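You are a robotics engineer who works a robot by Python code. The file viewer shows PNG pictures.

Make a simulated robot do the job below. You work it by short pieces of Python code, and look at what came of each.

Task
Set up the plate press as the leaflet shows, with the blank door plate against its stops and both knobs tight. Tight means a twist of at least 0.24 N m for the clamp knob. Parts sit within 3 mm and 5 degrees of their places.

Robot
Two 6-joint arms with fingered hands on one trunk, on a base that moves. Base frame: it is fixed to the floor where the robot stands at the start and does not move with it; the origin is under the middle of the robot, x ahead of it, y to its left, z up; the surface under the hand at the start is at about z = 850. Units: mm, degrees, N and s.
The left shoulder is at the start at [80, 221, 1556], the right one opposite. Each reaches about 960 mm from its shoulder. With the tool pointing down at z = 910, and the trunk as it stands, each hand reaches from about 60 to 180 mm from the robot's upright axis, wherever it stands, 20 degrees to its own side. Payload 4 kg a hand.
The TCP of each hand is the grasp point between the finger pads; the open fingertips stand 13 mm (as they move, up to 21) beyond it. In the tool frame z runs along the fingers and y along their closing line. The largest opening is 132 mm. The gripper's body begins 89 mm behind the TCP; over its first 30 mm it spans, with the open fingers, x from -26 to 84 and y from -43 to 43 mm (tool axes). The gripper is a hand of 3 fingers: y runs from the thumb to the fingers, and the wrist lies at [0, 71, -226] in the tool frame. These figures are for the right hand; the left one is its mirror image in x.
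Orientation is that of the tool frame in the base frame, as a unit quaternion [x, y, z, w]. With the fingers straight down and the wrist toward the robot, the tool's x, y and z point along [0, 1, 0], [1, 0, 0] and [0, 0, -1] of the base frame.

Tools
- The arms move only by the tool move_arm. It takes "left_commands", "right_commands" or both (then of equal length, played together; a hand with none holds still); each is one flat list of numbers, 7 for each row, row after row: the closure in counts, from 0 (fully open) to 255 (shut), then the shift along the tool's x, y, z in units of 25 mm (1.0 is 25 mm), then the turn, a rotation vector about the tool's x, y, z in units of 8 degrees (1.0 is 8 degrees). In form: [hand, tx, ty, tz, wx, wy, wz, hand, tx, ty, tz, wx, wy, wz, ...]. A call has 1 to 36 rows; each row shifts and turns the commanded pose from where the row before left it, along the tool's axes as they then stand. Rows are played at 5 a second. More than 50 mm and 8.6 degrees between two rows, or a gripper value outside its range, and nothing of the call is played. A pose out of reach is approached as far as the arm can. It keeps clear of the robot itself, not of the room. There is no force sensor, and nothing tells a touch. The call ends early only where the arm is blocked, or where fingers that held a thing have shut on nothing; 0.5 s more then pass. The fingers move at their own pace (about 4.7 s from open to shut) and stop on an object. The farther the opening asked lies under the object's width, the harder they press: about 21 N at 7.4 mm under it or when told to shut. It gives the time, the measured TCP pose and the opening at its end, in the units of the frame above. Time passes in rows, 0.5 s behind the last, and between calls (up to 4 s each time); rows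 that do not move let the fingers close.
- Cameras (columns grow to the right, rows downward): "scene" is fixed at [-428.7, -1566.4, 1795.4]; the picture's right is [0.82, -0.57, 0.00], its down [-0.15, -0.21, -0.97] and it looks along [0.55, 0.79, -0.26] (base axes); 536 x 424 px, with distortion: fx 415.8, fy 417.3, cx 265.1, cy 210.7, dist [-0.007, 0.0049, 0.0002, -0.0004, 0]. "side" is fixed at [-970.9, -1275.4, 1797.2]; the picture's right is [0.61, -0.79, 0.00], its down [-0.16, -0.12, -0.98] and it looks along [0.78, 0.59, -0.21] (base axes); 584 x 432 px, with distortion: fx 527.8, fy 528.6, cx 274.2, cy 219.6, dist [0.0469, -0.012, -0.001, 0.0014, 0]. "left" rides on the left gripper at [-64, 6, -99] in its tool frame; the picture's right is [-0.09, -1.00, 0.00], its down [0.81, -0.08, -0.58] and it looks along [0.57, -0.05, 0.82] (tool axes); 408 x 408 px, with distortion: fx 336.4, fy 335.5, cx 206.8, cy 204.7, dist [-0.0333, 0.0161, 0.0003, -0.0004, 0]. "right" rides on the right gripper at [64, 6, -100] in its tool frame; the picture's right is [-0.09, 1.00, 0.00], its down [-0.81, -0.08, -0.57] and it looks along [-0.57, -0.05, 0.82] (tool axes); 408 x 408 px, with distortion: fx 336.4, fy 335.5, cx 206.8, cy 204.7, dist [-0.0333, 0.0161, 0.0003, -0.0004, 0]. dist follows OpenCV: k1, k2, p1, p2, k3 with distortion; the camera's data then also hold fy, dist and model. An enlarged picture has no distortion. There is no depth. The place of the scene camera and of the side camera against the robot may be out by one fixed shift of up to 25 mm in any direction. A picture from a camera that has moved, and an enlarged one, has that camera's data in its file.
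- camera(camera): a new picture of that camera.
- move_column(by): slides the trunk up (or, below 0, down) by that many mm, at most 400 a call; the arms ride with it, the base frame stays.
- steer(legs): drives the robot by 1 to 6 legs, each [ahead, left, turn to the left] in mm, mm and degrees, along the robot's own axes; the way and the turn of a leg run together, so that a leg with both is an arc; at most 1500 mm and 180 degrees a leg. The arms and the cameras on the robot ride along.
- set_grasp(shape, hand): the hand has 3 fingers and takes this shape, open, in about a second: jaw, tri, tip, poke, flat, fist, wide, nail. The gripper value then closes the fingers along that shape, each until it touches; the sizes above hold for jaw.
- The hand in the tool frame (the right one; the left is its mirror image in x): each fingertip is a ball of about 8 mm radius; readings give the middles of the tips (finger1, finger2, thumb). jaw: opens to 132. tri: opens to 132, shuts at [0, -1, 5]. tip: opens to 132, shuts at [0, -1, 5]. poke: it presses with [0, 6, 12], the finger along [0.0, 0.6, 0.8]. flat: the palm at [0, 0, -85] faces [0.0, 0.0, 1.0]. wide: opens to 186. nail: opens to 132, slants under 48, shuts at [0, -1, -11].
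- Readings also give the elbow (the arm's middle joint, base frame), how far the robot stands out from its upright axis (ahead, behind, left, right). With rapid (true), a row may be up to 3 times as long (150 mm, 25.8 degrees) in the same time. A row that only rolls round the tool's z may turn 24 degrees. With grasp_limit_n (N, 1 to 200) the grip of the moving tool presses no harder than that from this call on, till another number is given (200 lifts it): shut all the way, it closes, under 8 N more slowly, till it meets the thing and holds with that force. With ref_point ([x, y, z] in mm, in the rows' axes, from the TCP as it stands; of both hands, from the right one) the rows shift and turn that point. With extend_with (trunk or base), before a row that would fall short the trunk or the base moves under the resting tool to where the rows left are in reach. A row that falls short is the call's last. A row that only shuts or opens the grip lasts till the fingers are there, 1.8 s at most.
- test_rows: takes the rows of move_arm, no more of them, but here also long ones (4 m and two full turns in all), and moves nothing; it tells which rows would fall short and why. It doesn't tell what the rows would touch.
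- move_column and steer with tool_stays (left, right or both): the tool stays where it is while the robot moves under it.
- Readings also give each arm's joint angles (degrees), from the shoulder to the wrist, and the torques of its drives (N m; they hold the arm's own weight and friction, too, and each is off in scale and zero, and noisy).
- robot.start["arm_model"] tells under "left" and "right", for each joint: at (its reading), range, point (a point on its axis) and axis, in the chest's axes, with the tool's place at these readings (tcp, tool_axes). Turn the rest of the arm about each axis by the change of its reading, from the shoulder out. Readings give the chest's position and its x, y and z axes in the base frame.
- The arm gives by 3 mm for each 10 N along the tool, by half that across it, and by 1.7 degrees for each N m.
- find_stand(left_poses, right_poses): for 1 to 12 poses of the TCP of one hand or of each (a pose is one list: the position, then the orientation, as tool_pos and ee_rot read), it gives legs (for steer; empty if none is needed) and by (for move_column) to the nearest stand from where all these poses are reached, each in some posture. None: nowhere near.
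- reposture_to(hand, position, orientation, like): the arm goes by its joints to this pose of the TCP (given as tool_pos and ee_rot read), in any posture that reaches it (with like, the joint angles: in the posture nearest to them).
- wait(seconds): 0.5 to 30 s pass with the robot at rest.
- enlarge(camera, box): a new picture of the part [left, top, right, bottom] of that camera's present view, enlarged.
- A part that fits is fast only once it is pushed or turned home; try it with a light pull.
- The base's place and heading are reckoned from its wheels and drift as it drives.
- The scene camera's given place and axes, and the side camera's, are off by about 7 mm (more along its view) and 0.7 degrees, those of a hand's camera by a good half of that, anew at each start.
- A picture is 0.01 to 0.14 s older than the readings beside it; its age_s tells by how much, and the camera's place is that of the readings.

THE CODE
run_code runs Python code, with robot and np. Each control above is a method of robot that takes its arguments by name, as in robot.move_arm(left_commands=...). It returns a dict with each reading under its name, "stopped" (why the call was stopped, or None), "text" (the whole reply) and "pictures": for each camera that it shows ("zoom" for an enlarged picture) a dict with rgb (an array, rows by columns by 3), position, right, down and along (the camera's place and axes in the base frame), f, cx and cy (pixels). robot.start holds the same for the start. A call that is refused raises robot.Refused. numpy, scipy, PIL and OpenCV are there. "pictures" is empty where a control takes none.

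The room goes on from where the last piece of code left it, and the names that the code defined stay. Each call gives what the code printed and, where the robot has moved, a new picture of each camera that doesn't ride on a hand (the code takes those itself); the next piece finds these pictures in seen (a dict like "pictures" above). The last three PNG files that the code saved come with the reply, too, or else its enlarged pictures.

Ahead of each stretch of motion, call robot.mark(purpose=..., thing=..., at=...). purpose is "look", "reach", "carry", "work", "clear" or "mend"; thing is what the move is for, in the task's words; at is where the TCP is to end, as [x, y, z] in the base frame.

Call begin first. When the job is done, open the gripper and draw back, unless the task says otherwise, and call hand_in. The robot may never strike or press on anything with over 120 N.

Request:
begin()

```text
The code runs in /workdir/runs/start0.
time: 0.0
left_tool_pos: [600.4, 219.2, 940.4]
left_ee_rot: [0.707, 0.707, -0.001, 0.0]
left_gripper_width: 131.8
left_shape: jaw
left_fingertips: [[-12.4, 73.9, 4.7], [11.6, 73.8, 5.4], [0.7, -74.3, 4.4]]
left_joint angles: [0.0, 39.1, 0.0, 36.9, 0.0, -115.9, 0.0]
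left_joint torques: [-1.81, 15.78, 1.36, 4.5, 0.04, -0.73, -0.24]
left_elbow: [347.2, 220.7, 1288.8]
right_tool_pos: [568.1, -398.8, 942.7]
right_ee_rot: [0.707, 0.707, -0.001, -0.001]
right_gripper_width: 131.7
right_shape: jaw
right_fingertips: [[12.1, 74.4, 5.1], [-12.7, 73.9, 4.4], [0.1, -76.1, 4.1]]
right_joint angles: [17.8, 37.2, 0.0, 40.7, -12.5, -115.8, -19.3]
right_joint torques: [-0.02, 20.7, -0.48, 6.24, -0.25, -0.63, -0.08]
right_elbow: [324.1, -298.7, 1279.9]
trunk travel left (down, up): [-808.0, 32.0]
robot x, y, heading: [0.2, 0.7, 0.1]
stands out: [727.0, 290.0, 292.0, 449.0]
chest position: [5.0, -0.1, 1555.0]
chest axes: [[1.0, 0.0, -0.0035], [0.0, 1.0, 0.0005], [0.0035, -0.0005, 1.0]]
at 0 s; pictures: scene, side
```

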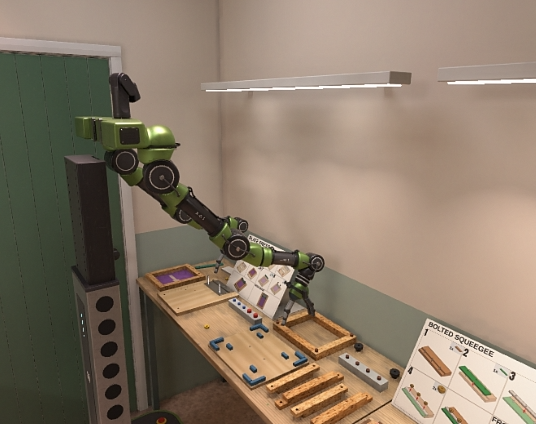

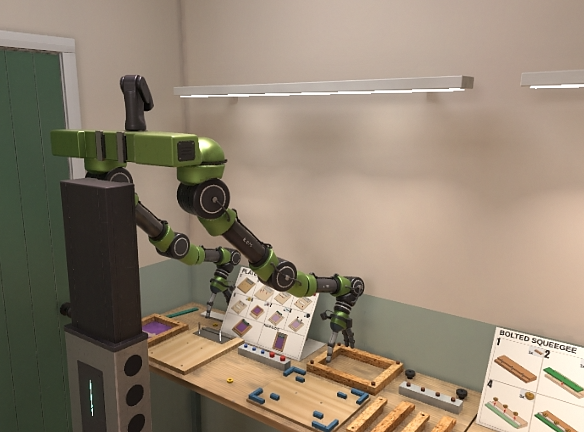

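```python
from PIL import Image
import os
def sv(p,name,scale=1):
    im=Image.fromarray(p['rgb'].astype(np.uint8))
    if scale!=1: im=im.resize((int(im.width*scale),int(im.height*scale)),Image.LANCZOS)
    im.save(name)
a=robot.enlarge(camera='side',box=[210,255,330,365]); print(a['text']); 
z=a['pictures']['zoom']; print({k:(v if k!='rgb' else v.shape) for k,v in z.items()})
sv(z,'a.png')
l=robot.camera(camera='left')['pictures']['left']; sv(l,'l.png',2)
r=robot.camera(camera='right')['pictures']['right']; sv(r,'r.png',2)
print(robot.start.keys())
print(robot.start['arm_model'])
```

```text
3.98 times; it has an f, cx and cy of its own
{'position': array([ -970.9, -1275.4,  1797.2]), 'right': array([ 0.6067, -0.7949,  0.    ]), 'down': array([-0.163 , -0.1244, -0.9787]), 'along': array([ 0.778 ,  0.5938, -0.2051]), 'f': 2102.8, 'cx': 308.7, 'cy': -140.7, 'age_s': 0.045, 'rgb': (436, 584, 3)}
dict_keys(['stopped', 'text', 'time', 'left_tool_pos', 'left_ee_rot', 'left_gripper_width', 'left_shape', 'left_fingertips', 'left_joint angles', 'left_joint torques', 'left_elbow', 'right_tool_pos', 'right_ee_rot', 'right_gripper_width', 'right_shape', 'right_fingertips', 'right_joint angles', 'right_joint torques', 'right_elbow', 'trunk travel left (down, up)', 'robot x, y, heading', 'stands out', 'chest position', 'chest axes', 'pictures', 'arm_model'])
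{'left': {'at': [0.0, 39.1, 0.0, 36.89, 0.0, -115.91, 0.0], 'range': [[-107.0, 107.0], [-66.0, 124.0], [0.0, 0.0], [2.0, 147.0], [-164.0, 164.0], [-115.0, 115.0], [-172.0, 172.0]], 'point': [[74.2, 221.6, 103.9], [74.6, 221.6, 0.3], [145.8, 221.5, -86.8], [341.4, 221.4, -265.9], [438.7, 221.4, -328.8], [664.5, 221.4, -384.4], [619.8, 221.4, -438.2]], 'axis': [[-0.0035, 0.0005, 1.0], [0.0, -1.0, 0.0005], [0.0, 0.0, 0.0], [0.0, -1.0, 0.0005], [-0.9711, 0.0001, 0.2388], [0.0, -1.0, 0.0004], [0.6392, 0.0003, 0.7691]], 'slides': [False, False, False, False, False, False, False], 'tcp': [594.9, 221.3, -610.3], 'tool_axes': [[0.0, 1.0, -0.0004], [1.0, 0.0, 0.0047], [0.0047, -0.0004, -1.0]]}, 'right': {'at': [17.76, 37.2, 0.0, 40.66, -12.54, -115.8, -19.33], 'range': [[-107.0, 107.0], [-66.0, 124.0], [0.0, 0.0], [2.0, 147.0], [-164.0, 164.0], [-115.0, 115.0], [-172.0, 172.0]], 'point': [[74.2, -220.0, 104.1], [74.6, -220.1, 0.5], [139.7, -240.9, -88.9], [320.2, -298.6, -274.4], [414.7, -328.8, -334.2], [631.4, -398.2, -382.3], [586.7, -398.2, -436.2]], 'axis': [[0.0035, -0.0005, -1.0], [-0.305, -0.9524, -0.0006], [0.0, 0.0, 0.0], [-0.305, -0.9524, -0.0006], [0.9317, -0.2983, -0.2071], [-0.255, -0.9435, 0.2118], [-0.6383, -0.0003, -0.7698]], 'slides': [False, False, False, False, False, False, False], 'tcp': [562.0, -398.3, -608.3], 'tool_axes': [[0.0001, 1.0, -0.0005], [1.0, -0.0001, 0.0058], [0.0058, -0.0005, -1.0]]}}
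at 0 s; pictures: a.png, l.png, r.png
```

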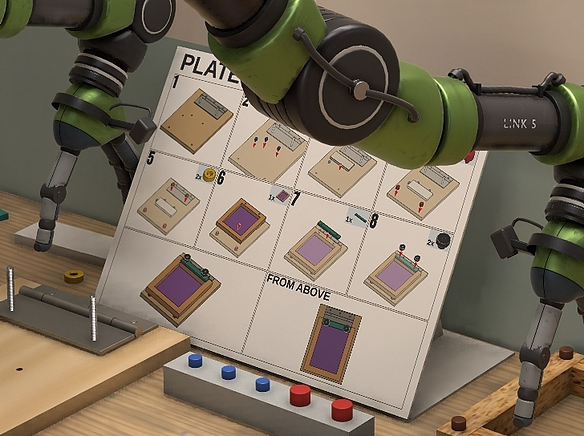

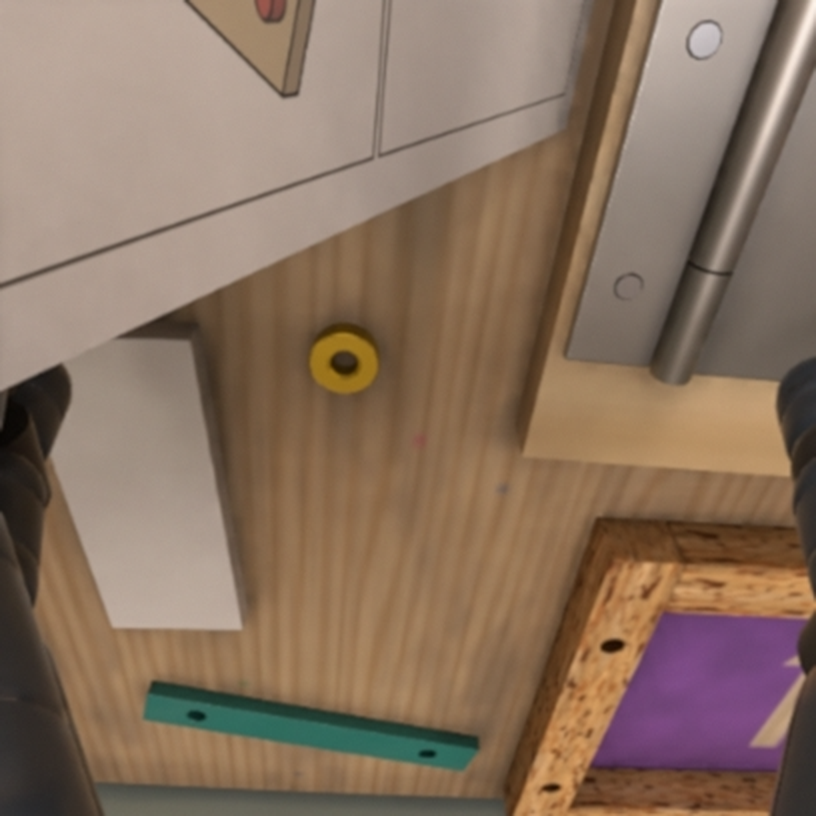

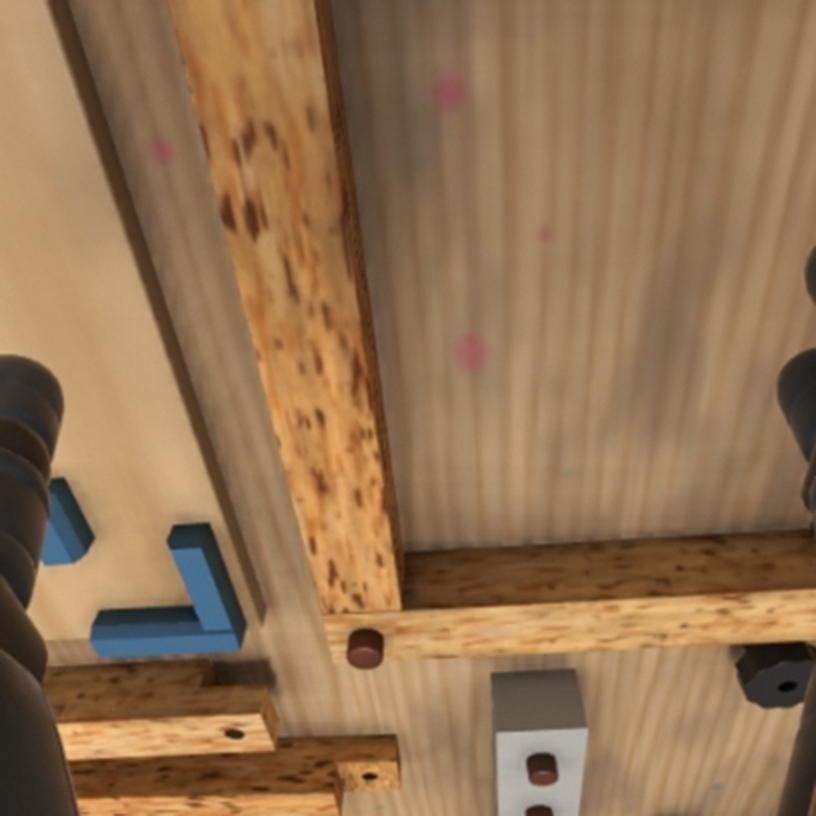

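```python
def zoom(cam,box,name,scale=2):
    a=robot.enlarge(camera=cam,box=box); z=a['pictures']['zoom']; sv(z,name,scale); print(name,a['text'],z['rgb'].shape,z['f'],z['cx'],z['cy']); return z
z1=zoom('side',[222,272,318,344],'a.png')
z2=zoom('scene',[215,245,305,325],'b.png')
z3=zoom('scene',[135,250,255,340],'c.png')
```

```text
a.png 6.09 times; it has an f, cx and cy of its own (436, 584, 3) 3212.4 317.6 -318.3
b.png 5.28 times; it has an f, cx and cy of its own (421, 536, 3) 2195.1 294.8 -180.4
c.png 4.46 times; it has an f, cx and cy of its own (421, 536, 3) 1855.6 581.0 -164.7
at 0 s; pictures: a.png, b.png, c.png
```

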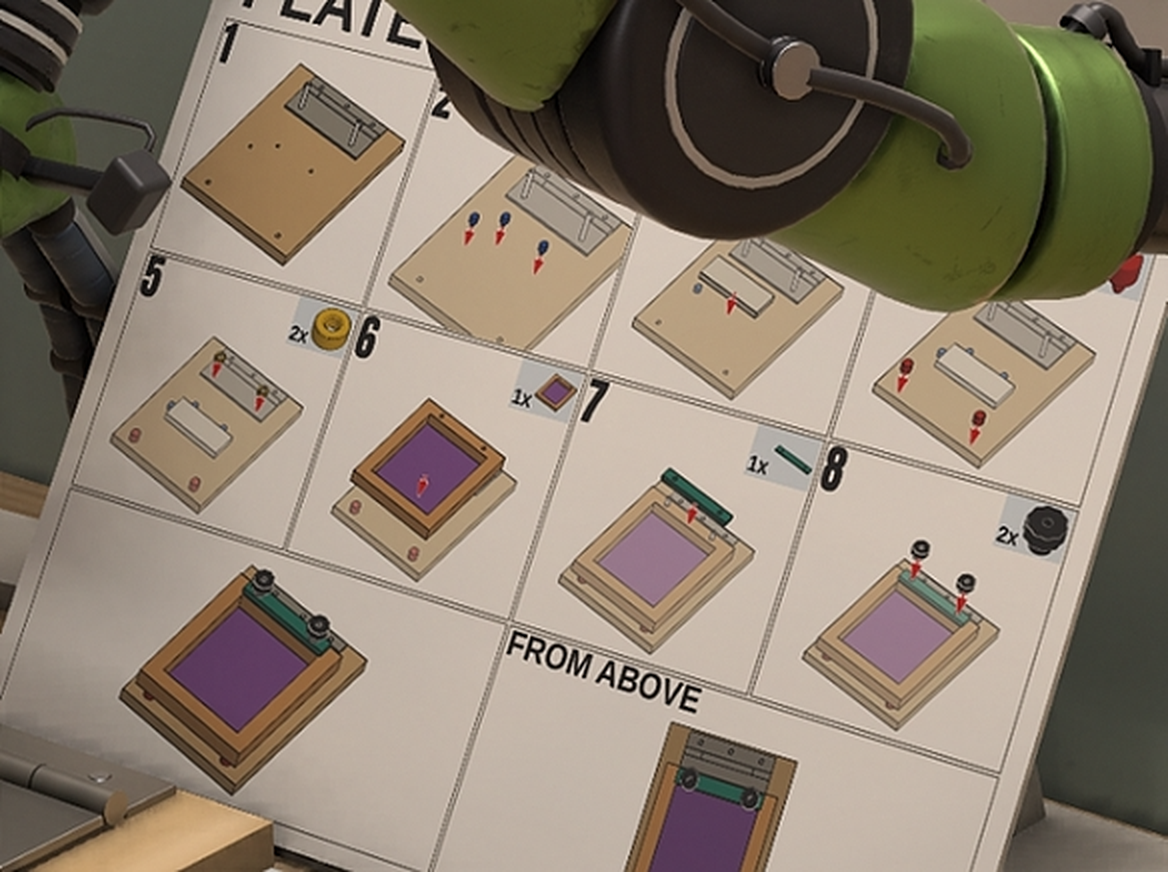

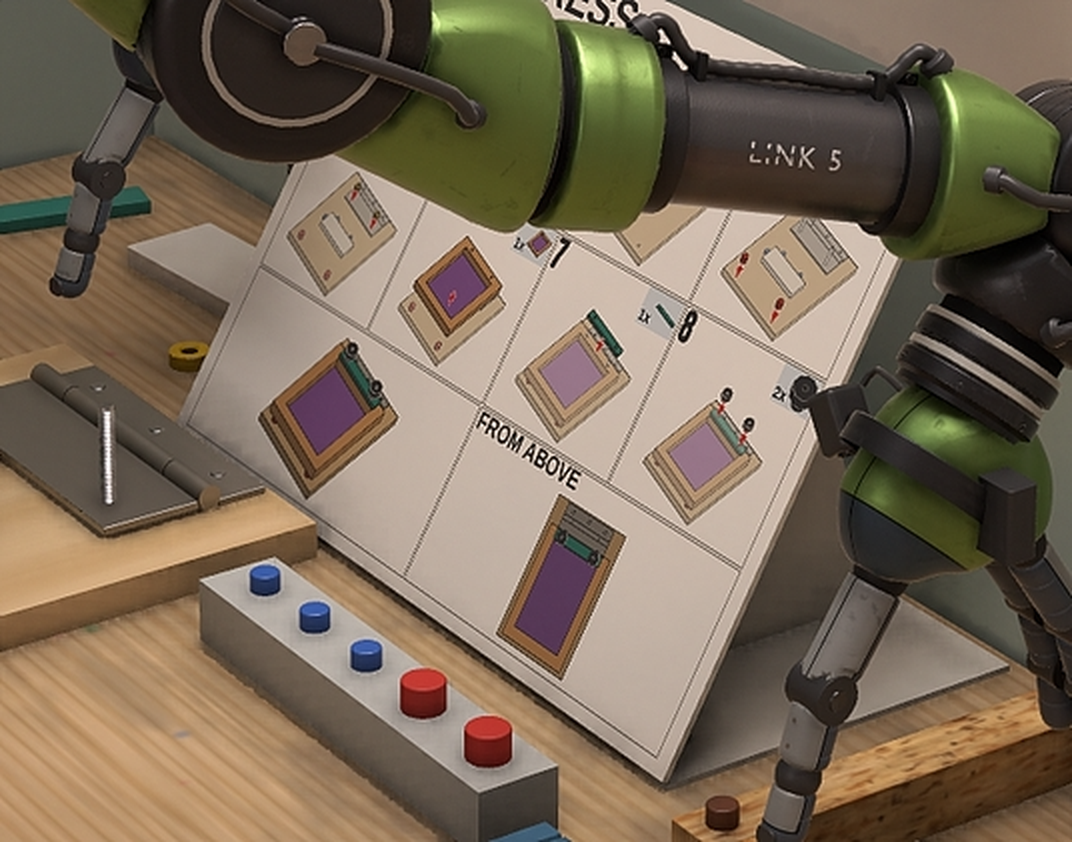

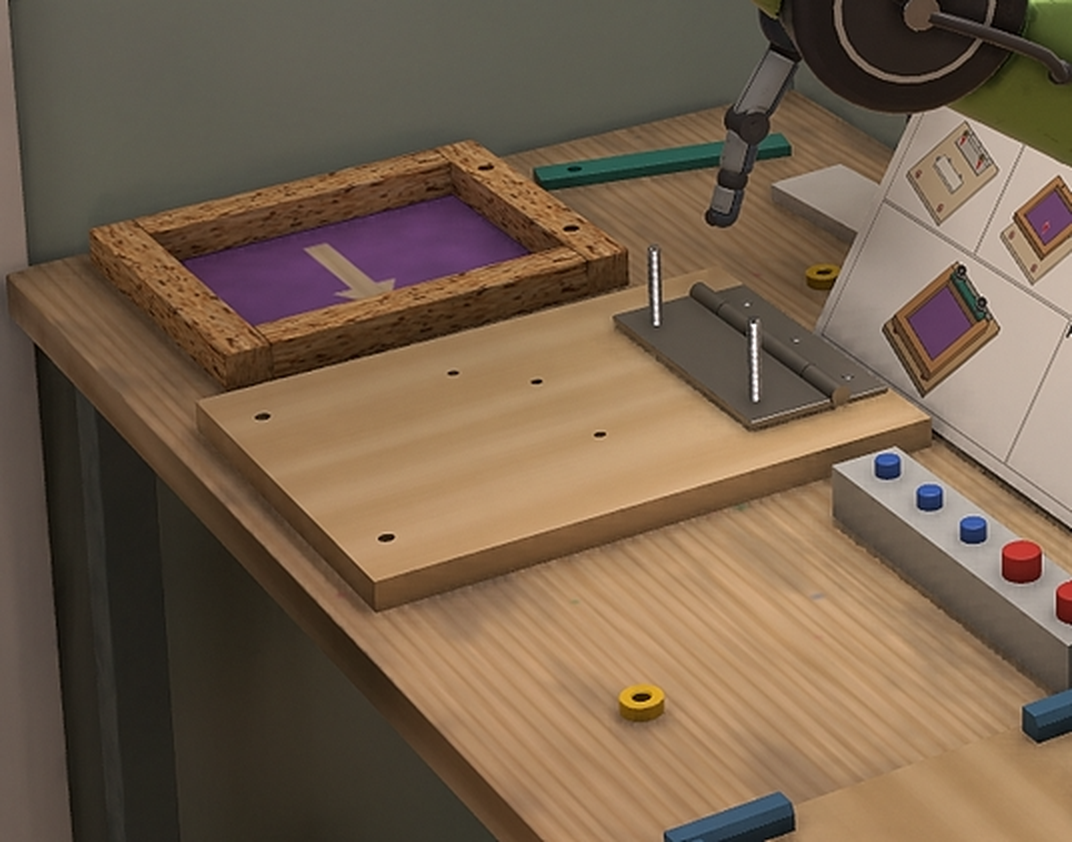

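```python
z4=zoom('scene',[325,320,425,400],'a.png')
z5=zoom('side',[380,345,490,425],'b.png')
z6=zoom('scene',[180,290,360,424],'c.png')
```

```text
a.png 5.26 times; it has an f, cx and cy of its own (421, 536, 3) 2188.4 -311.7 -573.5
b.png 5.38 times; it has an f, cx and cy of its own (436, 584, 3) 2838.1 -563.6 -662.6
c.png 2.97 times; it has an f, cx and cy of its own (421, 536, 3) 1236.5 253.1 -218.6
at 0 s; pictures: a.png, b.png, c.png
```

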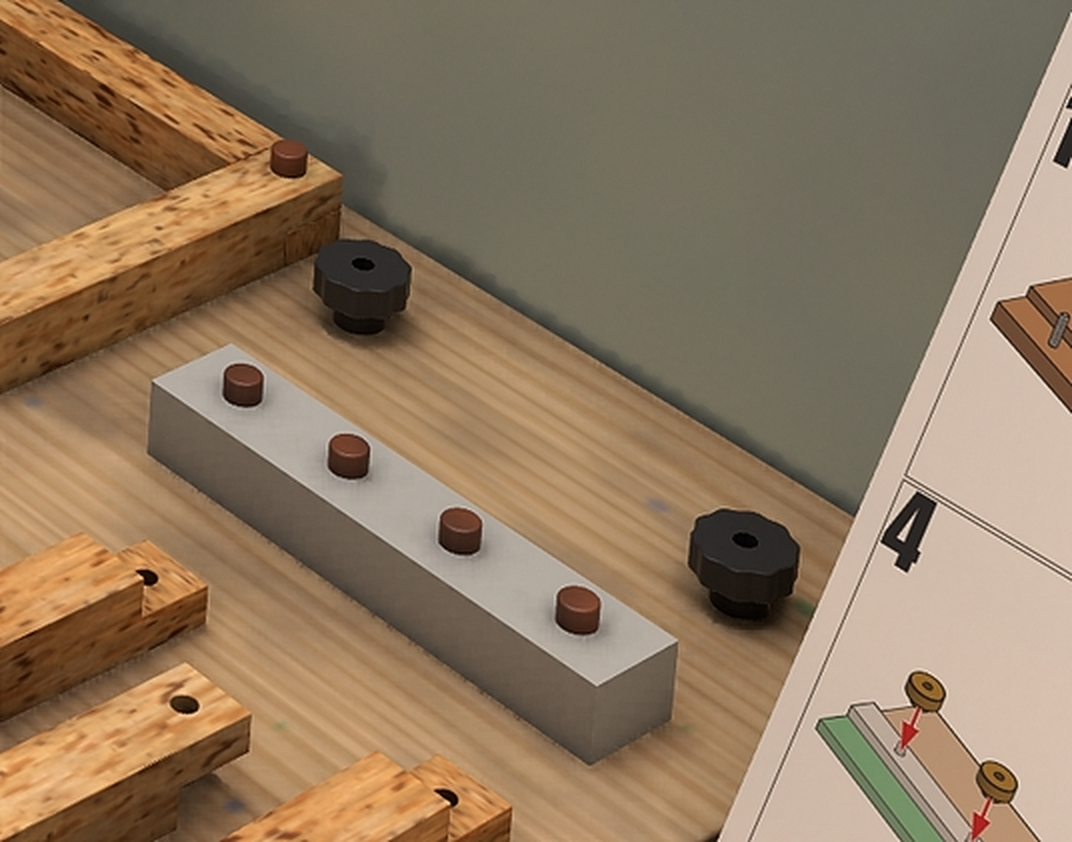

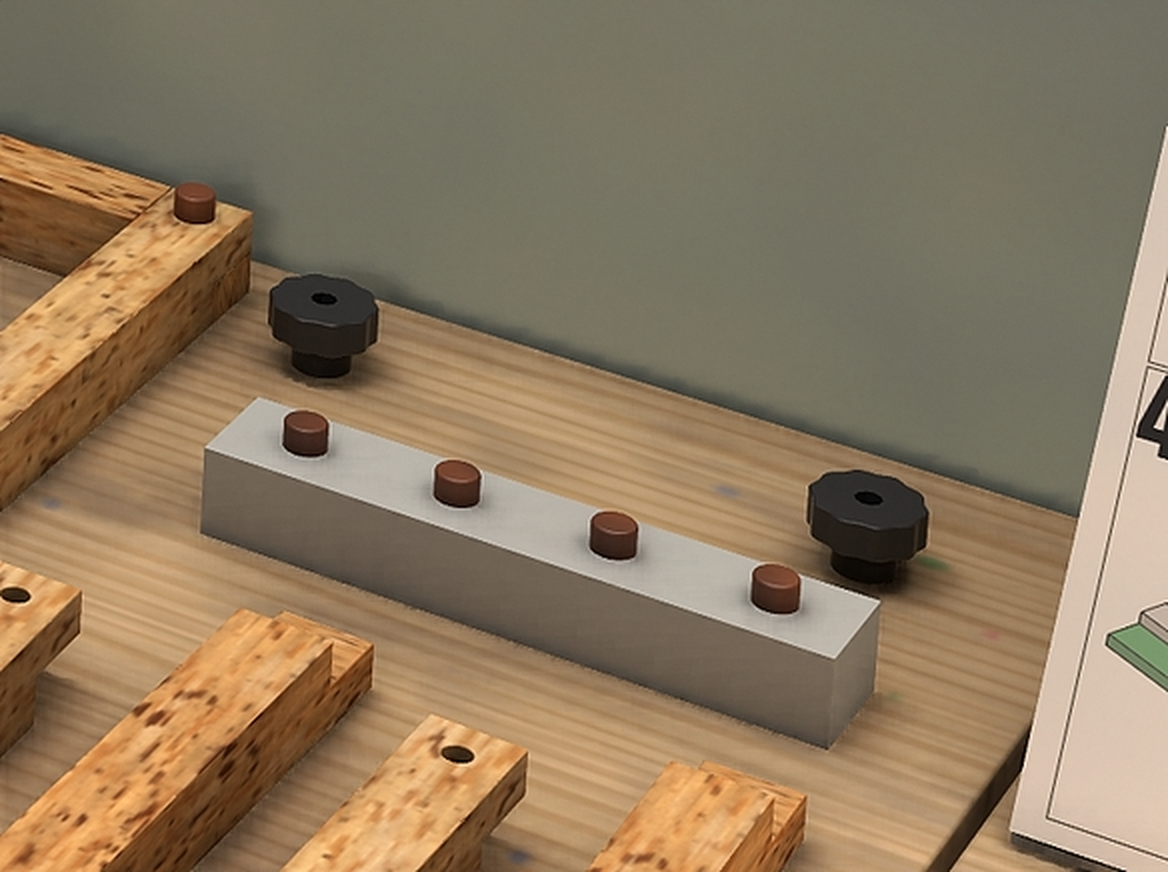

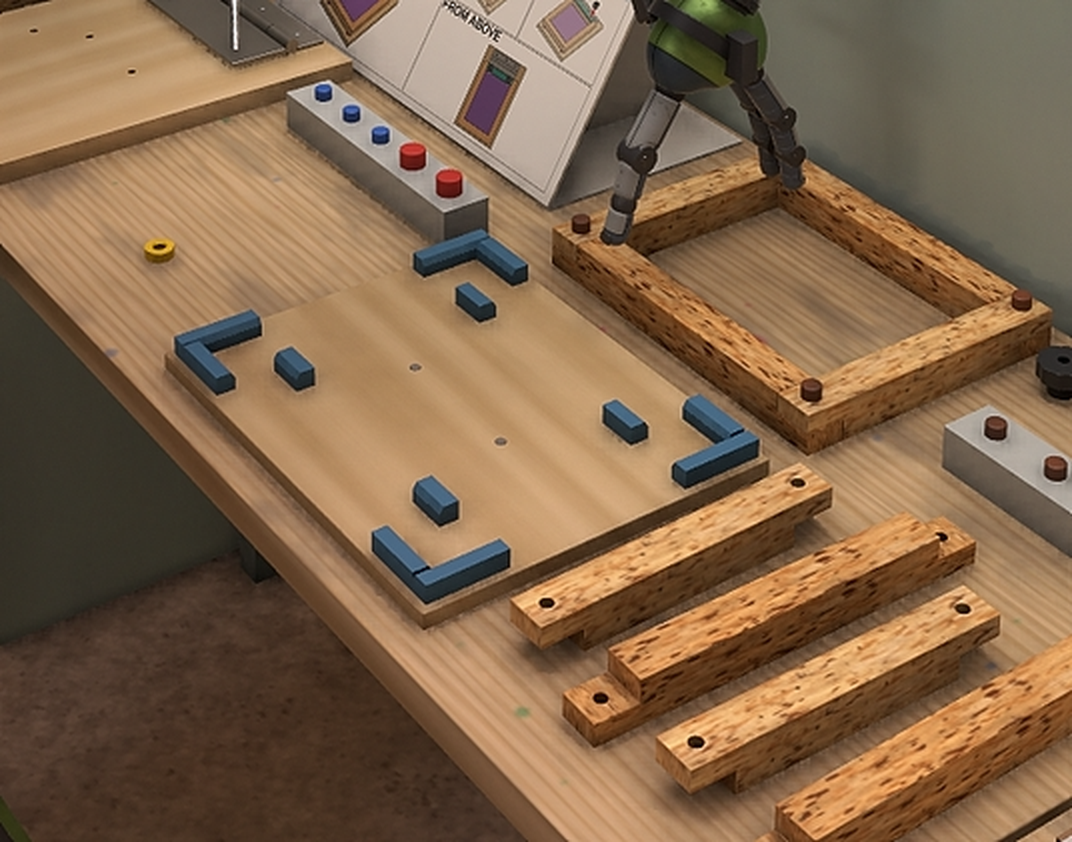

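```python
import cv2
from scipy.spatial.transform import Rotation as R
from scipy.optimize import least_squares
np.set_printoptions(precision=2,suppress=True,linewidth=150)
print({k:(v if k!='rgb' else v.shape) for k,v in l.items()})
z7=zoom('side',[145,305,242,377],'a.png')
z8=zoom('side',[215,320,312,392],'b.png')
z9=zoom('scene',[152,255,241,325],'c.png')
```

```text
{'position': array([ 608.2,  155.9, 1039.4]), 'right': array([-1.  , -0.09,  0.  ]), 'down': array([-0.08,  0.81,  0.57]), 'along': array([-0.06,  0.57, -0.82]), 'f': 336.4, 'cx': 206.8, 'cy': 204.7, 'fy': 335.5, 'dist': array([-0.03,  0.02,  0.  , -0.  ,  0.  ]), 'model': 'radial', 'age_s': 0.044, 'rgb': (408, 408, 3)}
a.png 6.04 times; it has an f, cx and cy of its own (436, 584, 3) 3187.6 778.2 -511.7
b.png 6.03 times; it has an f, cx and cy of its own (436, 584, 3) 3184.8 356.6 -601.3
c.png 6.02 times; it has an f, cx and cy of its own (421, 536, 3) 2502.4 681.1 -265.2
at 0 s; pictures: a.png, b.png, c.png
```

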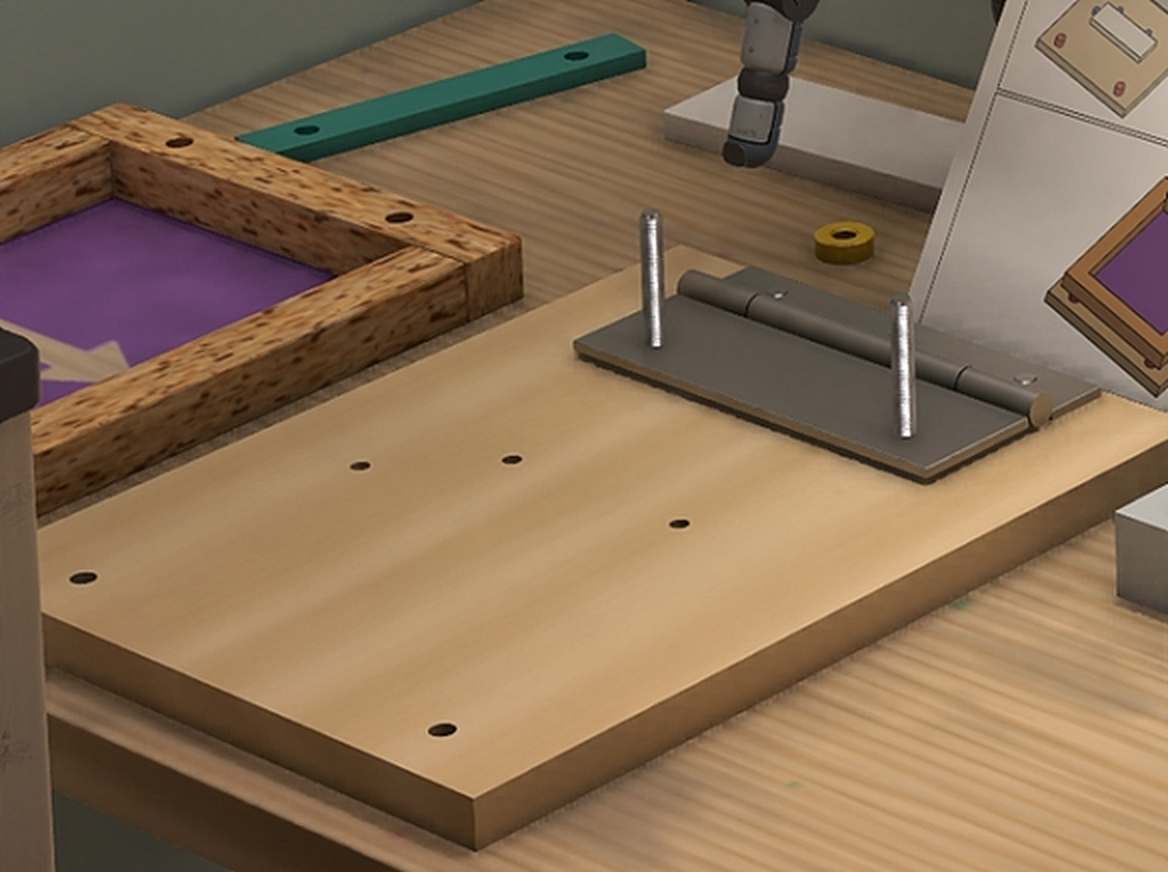

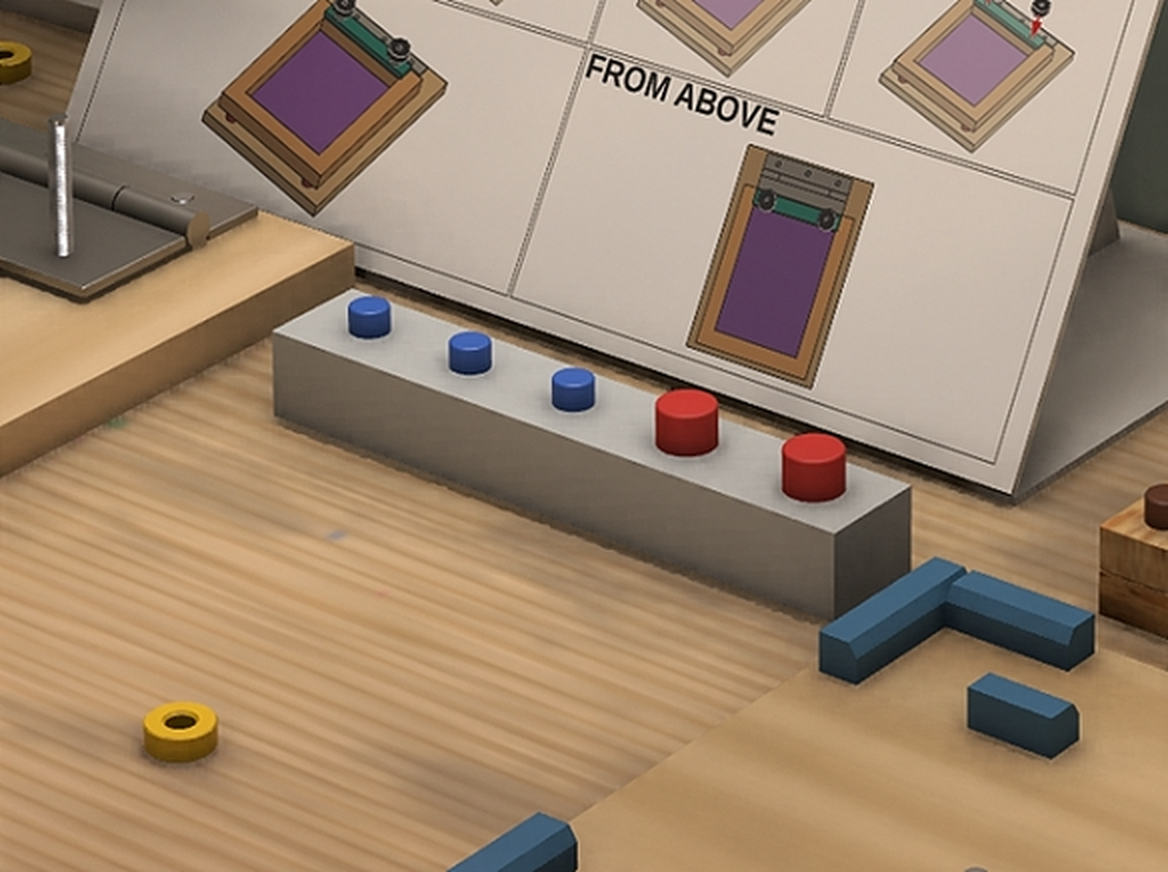

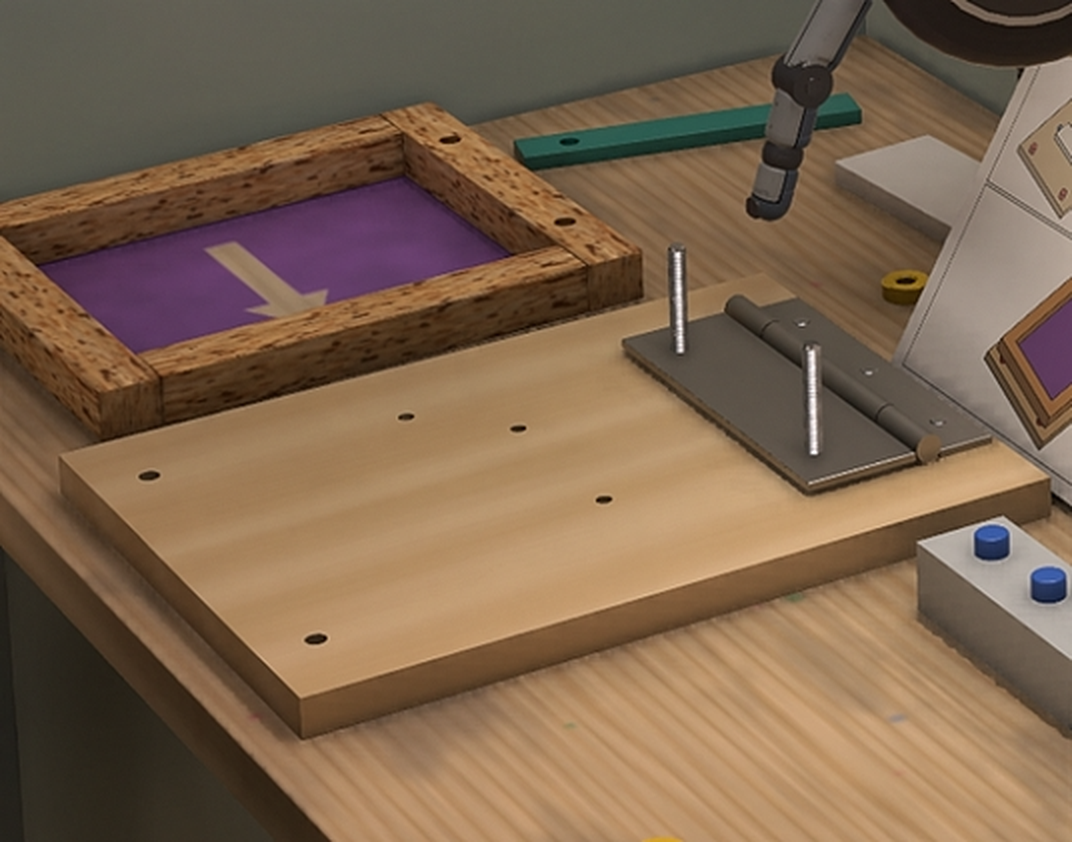

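```python
PICS={}
def mosaic(cam,box=None,s=3.0,name=None):
    """undistorted sharp picture of box at s-times"""
    W,H={'left':(408,408),'right':(408,408),'scene':(536,424),'side':(584,432)}[cam]
    f0,cx0,cy0={'left':(336.4,206.8,204.7),'right':(336.4,206.8,204.7),'scene':(415.8,265.1,210.7),'side':(527.8,274.2,219.6)}[cam]
    if box is None: box=[0,0,W,H]
    box=[max(0,box[0]),max(0,box[1]),min(W,box[2]),min(H,box[3])]
    tw,th=W/s,H/s
    bw,bh=box[2]-box[0],box[3]-box[1]
    nx=1 if bw<=tw else int(np.ceil((bw-tw)/(tw*0.92)))+1
    ny=1 if bh<=th else int(np.ceil((bh-th)/(th*0.92)))+1
    f=f0*s; cx=(cx0-box[0])*s; cy=(cy0-box[1])*s
    ow,oh=int(bw*s),int(bh*s)
    acc=np.zeros((oh,ow,3),np.float32); wt=np.zeros((oh,ow),np.float32)
    for i in range(nx):
        for j in range(ny):
            x0=box[0]+((bw-tw)*i/(nx-1) if nx>1 else (bw-tw)/2); y0=box[1]+((bh-th)*j/(ny-1) if ny>1 else (bh-th)/2)
            x0=min(max(0,x0),W-tw); y0=min(max(0,y0),H-th)
            z=robot.enlarge(camera=cam,box=[int(round(x0)),int(round(y0)),int(round(x0+tw)),int(round(y0+th))])['pictures']['zoom']
            k=f/z['f']; M=np.array([[k,0,cx-k*z['cx']],[0,k,cy-k*z['cy']]])
            h,w=z['rgb'].shape[:2]
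            ww=np.minimum.outer(np.minimum(np.arange(h)+.01,h-1-np.arange(h)+.01),np.minimum(np.arange(w)+.01,w-1-np.arange(w)+.01)).astype(np.float32)
            a=cv2.warpAffine(z['rgb'].astype(np.float32),M,(ow,oh),flags=cv2.INTER_CUBIC,borderMode=cv2.BORDER_REPLICATE)
            b=cv2.warpAffine(ww,M,(ow,oh))
            acc+=a*b[...,None]; wt+=b
    rgb=np.clip(acc/np.maximum(wt,1e-6)[...,None],0,255).astype(np.uint8)
    p=dict(cam=cam,rgb=rgb,f=f,cx=cx,cy=cy,position=np.array(z['position']),right=z['right'],down=z['down'],along=z['along'])
    if name: PICS[name]=p
    return p
def reg(name,z,cam,scale=2):
    """register an enlarged picture shown at scale"""
    p=dict(z); p['cam']=cam
    p['rgb']=np.array(Image.fromarray(z['rgb'].astype(np.uint8)).resize((z['rgb'].shape[1]*scale,z['rgb'].shape[0]*scale),Image.LANCZOS))
    p['f']=z['f']*scale; p['cx']=(z['cx']+.5)*scale-.5; p['cy']=(z['cy']+.5)*scale-.5
    PICS[name]=p
for n,z,c in [('z1',z1,'side'),('z2',z2,'scene'),('z3',z3,'scene'),('z4',z4,'scene'),('z5',z5,'side'),('z6',z6,'scene'),('z7',z7,'side'),('z8',z8,'side'),('z9',z9,'scene')]: reg(n,z,c)
import time
t=time.time()
p=mosaic('left',s=3,name='L0'); sv(p,'a.png')
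p=mosaic('right',s=3,name='R0'); sv(p,'b.png')
print(time.time()-t)
```

```text
16.8671715259552
at 0 s; pictures: a.png, b.png
```

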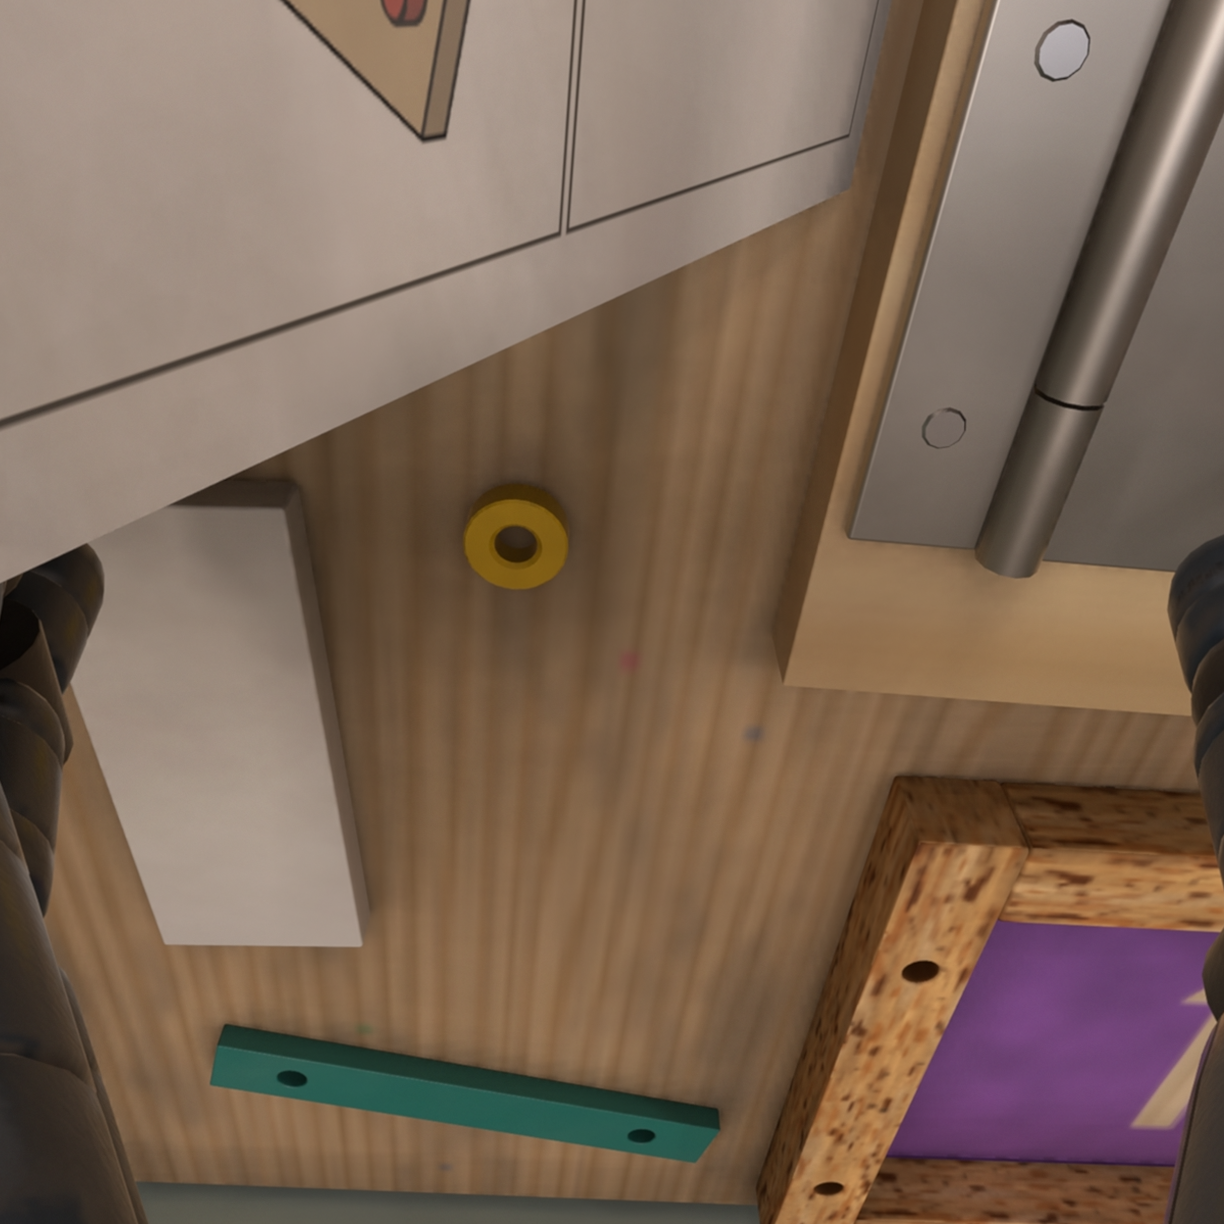

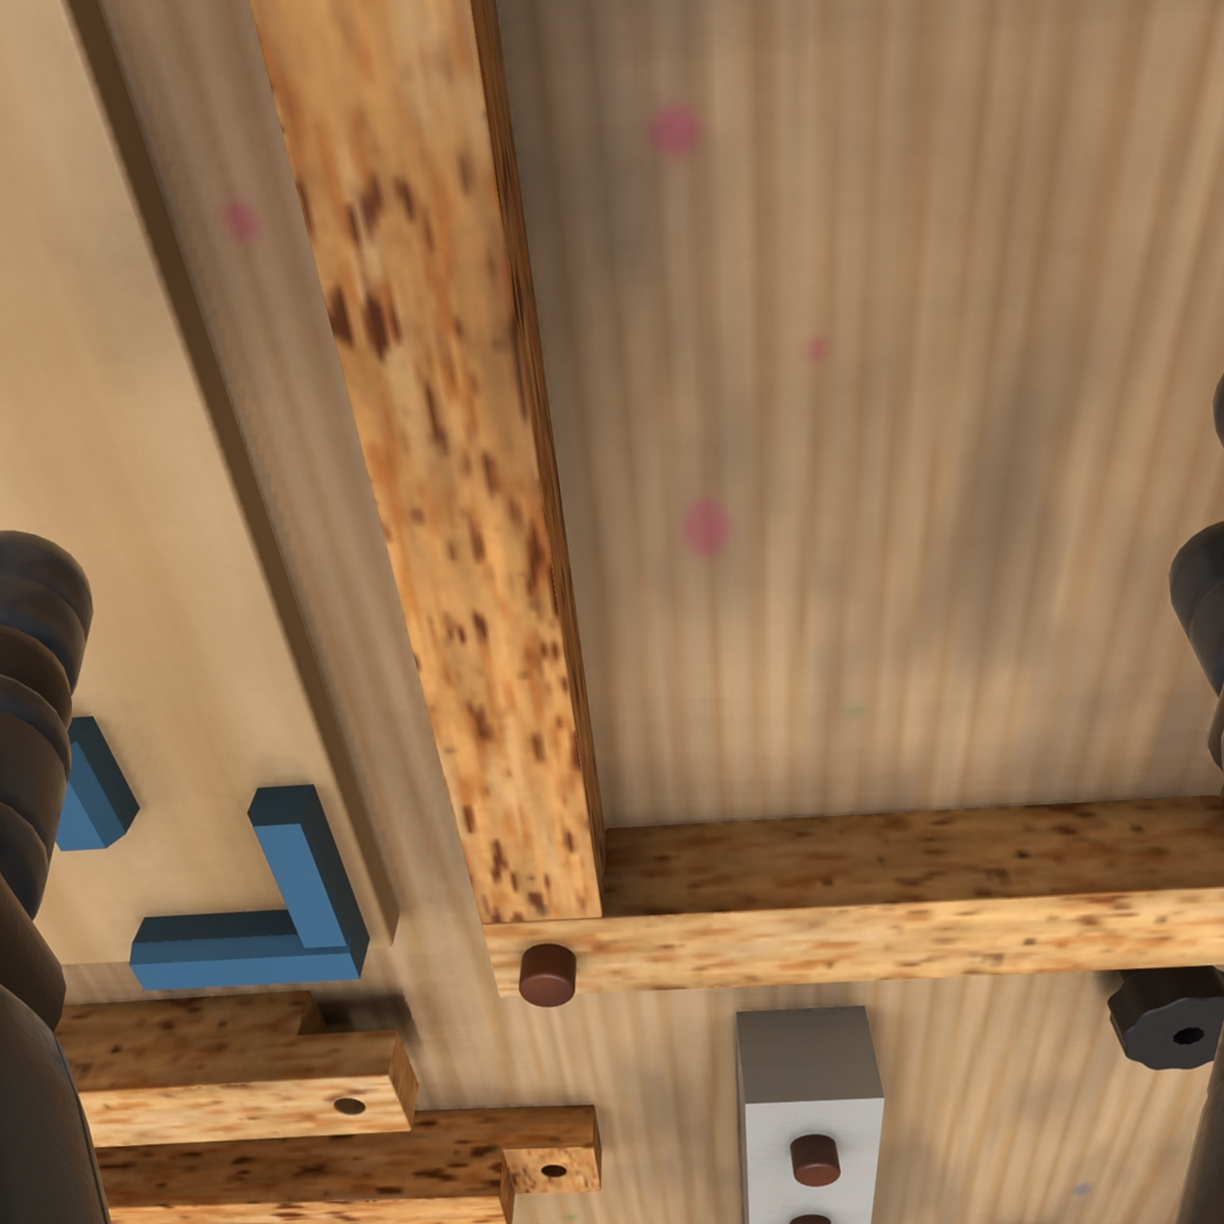

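```python
OBS={}
def ob(pic,**kw):
    for k,v in kw.items(): OBS[(pic,k)]=np.array(v,float)
ob('z7',hB1=(360,466),hB2=(512,460),hB3=(679,524),hR1=(83,578),hR2=(442,730),bNR=(475,797),bNRb=(475,850),s1t=(651,212),s1b=(655,346),s2t=(902,298),s2b=(906,434),
   fH1=(178,143),fH2=(399,217),bH1=(307,130),bH2=(576,56),w1=(844,235),pNL=(665,111),pFL=(729,77),sc1=(779,295),sc3=(1025,380),bFL=(679,245),fFR=(521,238),fFRb=(522,297),fFL=(118,102),lfNL=(574,342),lfNR=(925,471))
ob('z9',hB1=(406,417),hB2=(518,429),hB3=(603,499),hR1=(149,475),hR2=(315,639),bNR=(301,698),bNRb=(302,739),s1t=(677,246),s1b=(680,352),s2t=(812,345),s2b=(814,453),
   fH1=(450,139),fH2=(565,221),bH1=(569,141),w1=(905,280),pNL=(836,162),pFL=(927,136),sc1=(801,323),sc3=(937,422),sc2=(868,372),bFL=(762,272),fFR=(641,251),fFRb=(641,298),fFL=(430,101),lfNL=(622,340),lfNR=(809,486),bFR=(1050,479))
ob('L0',w1=(516,545),sc1=(944,428),sc2=(1062,50),bFL=(785,685),fFR=(921,842),fFRb=(896,777),fH2=(920,971),fH1=(829,1188),bH1=(641,1136),bH2=(292,1078),pNL=(361,946),pFL=(165,943))
ob('R0',k1=(1188,1035),g1=(745,1103),g2=(883,1098),o1=(350,1106),o2=(553,1170),g1b=(737,1012))
ob('z4',k1=(363,264),k2=(744,540),g1=(152,381),g2=(232,344),g3=(597,685),g4=(677,642),o2=(147,577),g1b=(148,452),o3=(184,704))
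ob('z5',k1=(324,298),k2=(868,498),g1=(205,448),g2=(258,398),g3=(834,658),g4=(880,602),o1=(15,595),g1b=(201,533),o3=(457,754))
ob('z6',o1=(797,483),o2=(940,537))
ob('z8',B1=(369,305),B2=(470,341),B3=(573,377),R1=(687,403),R2=(814,447),w2=(181,720),hd1=(273,332),hd2=(353,289),hd3=(835,533),hd4=(911,487),bFR=(354,243),hd1b=(275,415))
ob('z2',B1=(264,573),B2=(314,610),B3=(366,648),R1=(423,682),R2=(488,729),hd1=(200,580),hd2=(275,557),hd3=(480,793),hd4=(557,767),hd1b=(201,640))
ob('z3',w2=(641,696))
def toolpose(rd,h): return np.array(rd[h+'_tool_pos'],float),R.from_quat(rd[h+'_ee_rot']).as_matrix()
def camR(p):
    M=np.c_[p['right'],p['down'],p['along']]; u,s,vt=np.linalg.svd(M); return u@vt
CAL={c:np.zeros(6) for c in ['scene','side','left','right']}   # shift (camera axes), rotvec deg (camera axes)
PD={}   # per picture corrections
def campose(p,cal=None,pd=None):
    c=(cal or CAL)[p['cam']].copy()
    if pd is not None: c=c+pd
    elif 'pd' in p: c=c+p['pd']
    if 'R0' not in p: p['R0']=camR(p)
    R0=p['R0']
    return p['position']+R0@c[:3], R0@R.from_rotvec(np.radians(c[3:])).as_matrix()
def P_(p): return PICS[p] if isinstance(p,str) else p
def proj(p,X,cal=None,pd=None):
    p=P_(p); o,Rm=campose(p,cal,pd); q=(np.asarray(X,float)-o)@Rm
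    return np.stack([p['f']*q[...,0]/q[...,2]+p['cx'],p['f']*q[...,1]/q[...,2]+p['cy']],-1)
def ray(p,uv):
    p=P_(p); o,Rm=campose(p); d=Rm@np.array([(uv[0]-p['cx'])/p['f'],(uv[1]-p['cy'])/p['f'],1]); return o,d/np.linalg.norm(d)
def onz(p,uv,z):
    o,d=ray(p,uv); return o+d*(z-o[2])/d[2]
def tri(lst):
    A=np.zeros((3,3)); b=np.zeros(3)
    for p,uv in lst:
        o,d=ray(p,uv); M=np.eye(3)-np.outer(d,d); A+=M; b+=M@o
    return np.linalg.solve(A,b)
PT={}
def bundle(extra=None,verbose=True):
    names=sorted({k for (_,k) in OBS if sum(1 for (_,kk) in OBS if kk==k)>=2})
    X0=np.array([PT[n] if n in PT else tri([(p,uv) for (p,k),uv in OBS.items() if k==n]) for n in names])
    cams=list(CAL); pics=sorted({p for (p,_) in OBS}); hp=[p for p in pics if PICS[p]['cam'] in('left','right')]
    idx={p:([names.index(k) for (pp,k) in OBS if pp==p and k in names],np.array([uv for (pp,k),uv in OBS.items() if pp==p and k in names])) for p in pics}
    def unpack(x):
        cal={c:x[6*i:6*i+6] for i,c in enumerate(cams)}; sh=x[24:27]
        pd={p:x[27+6*i:33+6*i] for i,p in enumerate(hp)}; X=x[27+6*len(hp):].reshape(-1,3); return cal,sh,pd,X
    def res(x):
        cal,sh,pd,X=unpack(x); r=[]
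        for p in pics:
            ii,uv=idx[p]
            if len(ii): r.append((proj(p,X[ii],cal,pd.get(p,np.zeros(6)))-uv).ravel()/0.8)
        for c,pn in(('scene','z9'),('side','z7')):
            r.append((camR(PICS[pn])@cal[c][:3]-sh)/6); r.append(cal[c][3:]/0.5)
        r.append(sh/12)
        for c in('left','right'): r.append(cal[c][:3]/2.5); r.append(cal[c][3:]/0.3)
        for p in hp: r.append(pd[p][:3]/0.3); r.append(pd[p][3:]/0.1)
        if extra: r.append(np.array(extra(dict(zip(names,X)),cal)))
        return np.concatenate(r)
    x0=np.concatenate([np.concatenate([CAL[c] for c in cams]),np.zeros(3),np.zeros(6*len(hp)),X0.ravel()])
    s=least_squares(res,x0,loss='soft_l1',f_scale=2,x_scale='jac')
    cal,sh,pd,X=unpack(s.x)
    for c in cams: CAL[c]=cal[c].copy()
    for p in hp: PICS[p]['pd']=pd[p].copy()
    PT.update(dict(zip(names,X)))
    if verbose:
        print('cost',s.cost,'shift',sh); [print(c,CAL[c]) for c in cams]; [print(p,pd[p]) for p in hp]
        for (p,k),uv in OBS.items():
            if k in names:
                e=proj(p,PT[k])-uv
                if np.linalg.norm(e)>2.2: print('  res',p,k,e)
    return s
def extra(X,cal):
    top=[X[k][2] for k in ['hB1','hB2','hB3','hR1','hR2','bNR','bFL','bFR']]
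    tb=[X[k][2] for k in ['bNRb','fFRb','g1b','hd1b']]
    return list((np.array(top)-np.mean(top))/0.2)+list((np.array(tb)-np.mean(tb))/0.5)+[(X['k1'][2]-X['k2'][2])/.2,(X['w1'][2]-X['w2'][2])/.2,(X['fH1'][2]-X['fH2'][2])/.2]
s=bundle(extra)
for k,v in PT.items(): print(k,v)
```

```text
cost 71.52748052361096 shift [-5.99 -7.5   3.94]
scene [ -4.07  -4.34 -13.96   0.16   0.37  -0.49]
side [ 5.22  0.5  -8.09 -0.06 -0.08 -0.02]
left [-0.93  0.17 -2.38  0.04  0.12 -0.06]
right [-0.9  -2.42  0.97  0.02  0.02 -0.07]
L0 [-0.01  0.   -0.03  0.    0.01 -0.01]
R0 [-0.01 -0.03  0.01  0.    0.   -0.01]
  res z7 pFL [9.55 0.53]
  res z7 sc1 [-2.02 -0.94]
  res z9 pFL [-3.12  4.51]
  res L0 pFL [-0.29  2.4 ]
B1 [490.55 -21.98 889.49]
B2 [490.52 -64.67 889.3 ]
B3 [ 491.   -106.76  888.99]
R1 [ 490.23 -153.2   893.97]
R2 [ 490.27 -202.73  894.05]
bFL [558.79 290.9  868.62]
bFR [557.72  42.32 868.58]
bH1 [567.44 501.52 858.43]
bH2 [684.58 475.37 858.52]
bNR [227.04  44.13 868.57]
bNRb [227.12  45.17 850.86]
fFL [517.24 550.81 873.75]
fFR [518.69 331.02 874.48]
fFRb [519.03 332.28 851.02]
fH1 [504.01 500.55 874.  ]
fH2 [505.33 380.92 874.13]
g1 [ 584.61 -621.68  880.11]
g1b [ 585.02 -621.58  850.6 ]
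g2 [ 624.46 -621.98  880.27]
g3 [ 584.9  -820.55  879.81]
g4 [ 623.33 -821.35  880.06]
hB1 [362.28 244.05 868.55]
hB2 [396.38 206.92 868.58]
hB3 [396.1  127.91 868.6 ]
hR1 [251.4  252.65 868.54]
hR2 [250.27  83.64 868.6 ]
hd1 [472.22   3.74 879.8 ]
hd1b [471.79   2.96 850.76]
hd2 [511.5    3.06 880.48]
hd3 [ 471.75 -224.43  879.81]
hd4 [ 509.44 -225.87  880.42]
k1 [ 710.07 -607.4   874.37]
k2 [ 691.82 -795.21  874.39]
lfNL [468.1  251.33 873.77]
lfNR [467.74  84.36 872.86]
o1 [ 469.04 -613.03  880.14]
o2 [ 519.1  -685.45  865.36]
o3 [ 468.68 -751.88  879.97]
pFL [718.61 419.08 851.9 ]
pNL [657.83 398.81 862.5 ]
s1b [483.89 227.5  873.14]
s1t [483.66 227.17 923.05]
s2b [482.86 107.14 874.23]
s2t [483.44 108.11 922.62]
sc1 [542.7  225.85 872.49]
sc2 [542.15 165.54 872.52]
sc3 [541.37 106.11 873.01]
w1 [619.6  266.74 858.44]
w2 [ 294.51 -115.98  858.47]
at 0 s; pictures: none, as the robot has not moved
```

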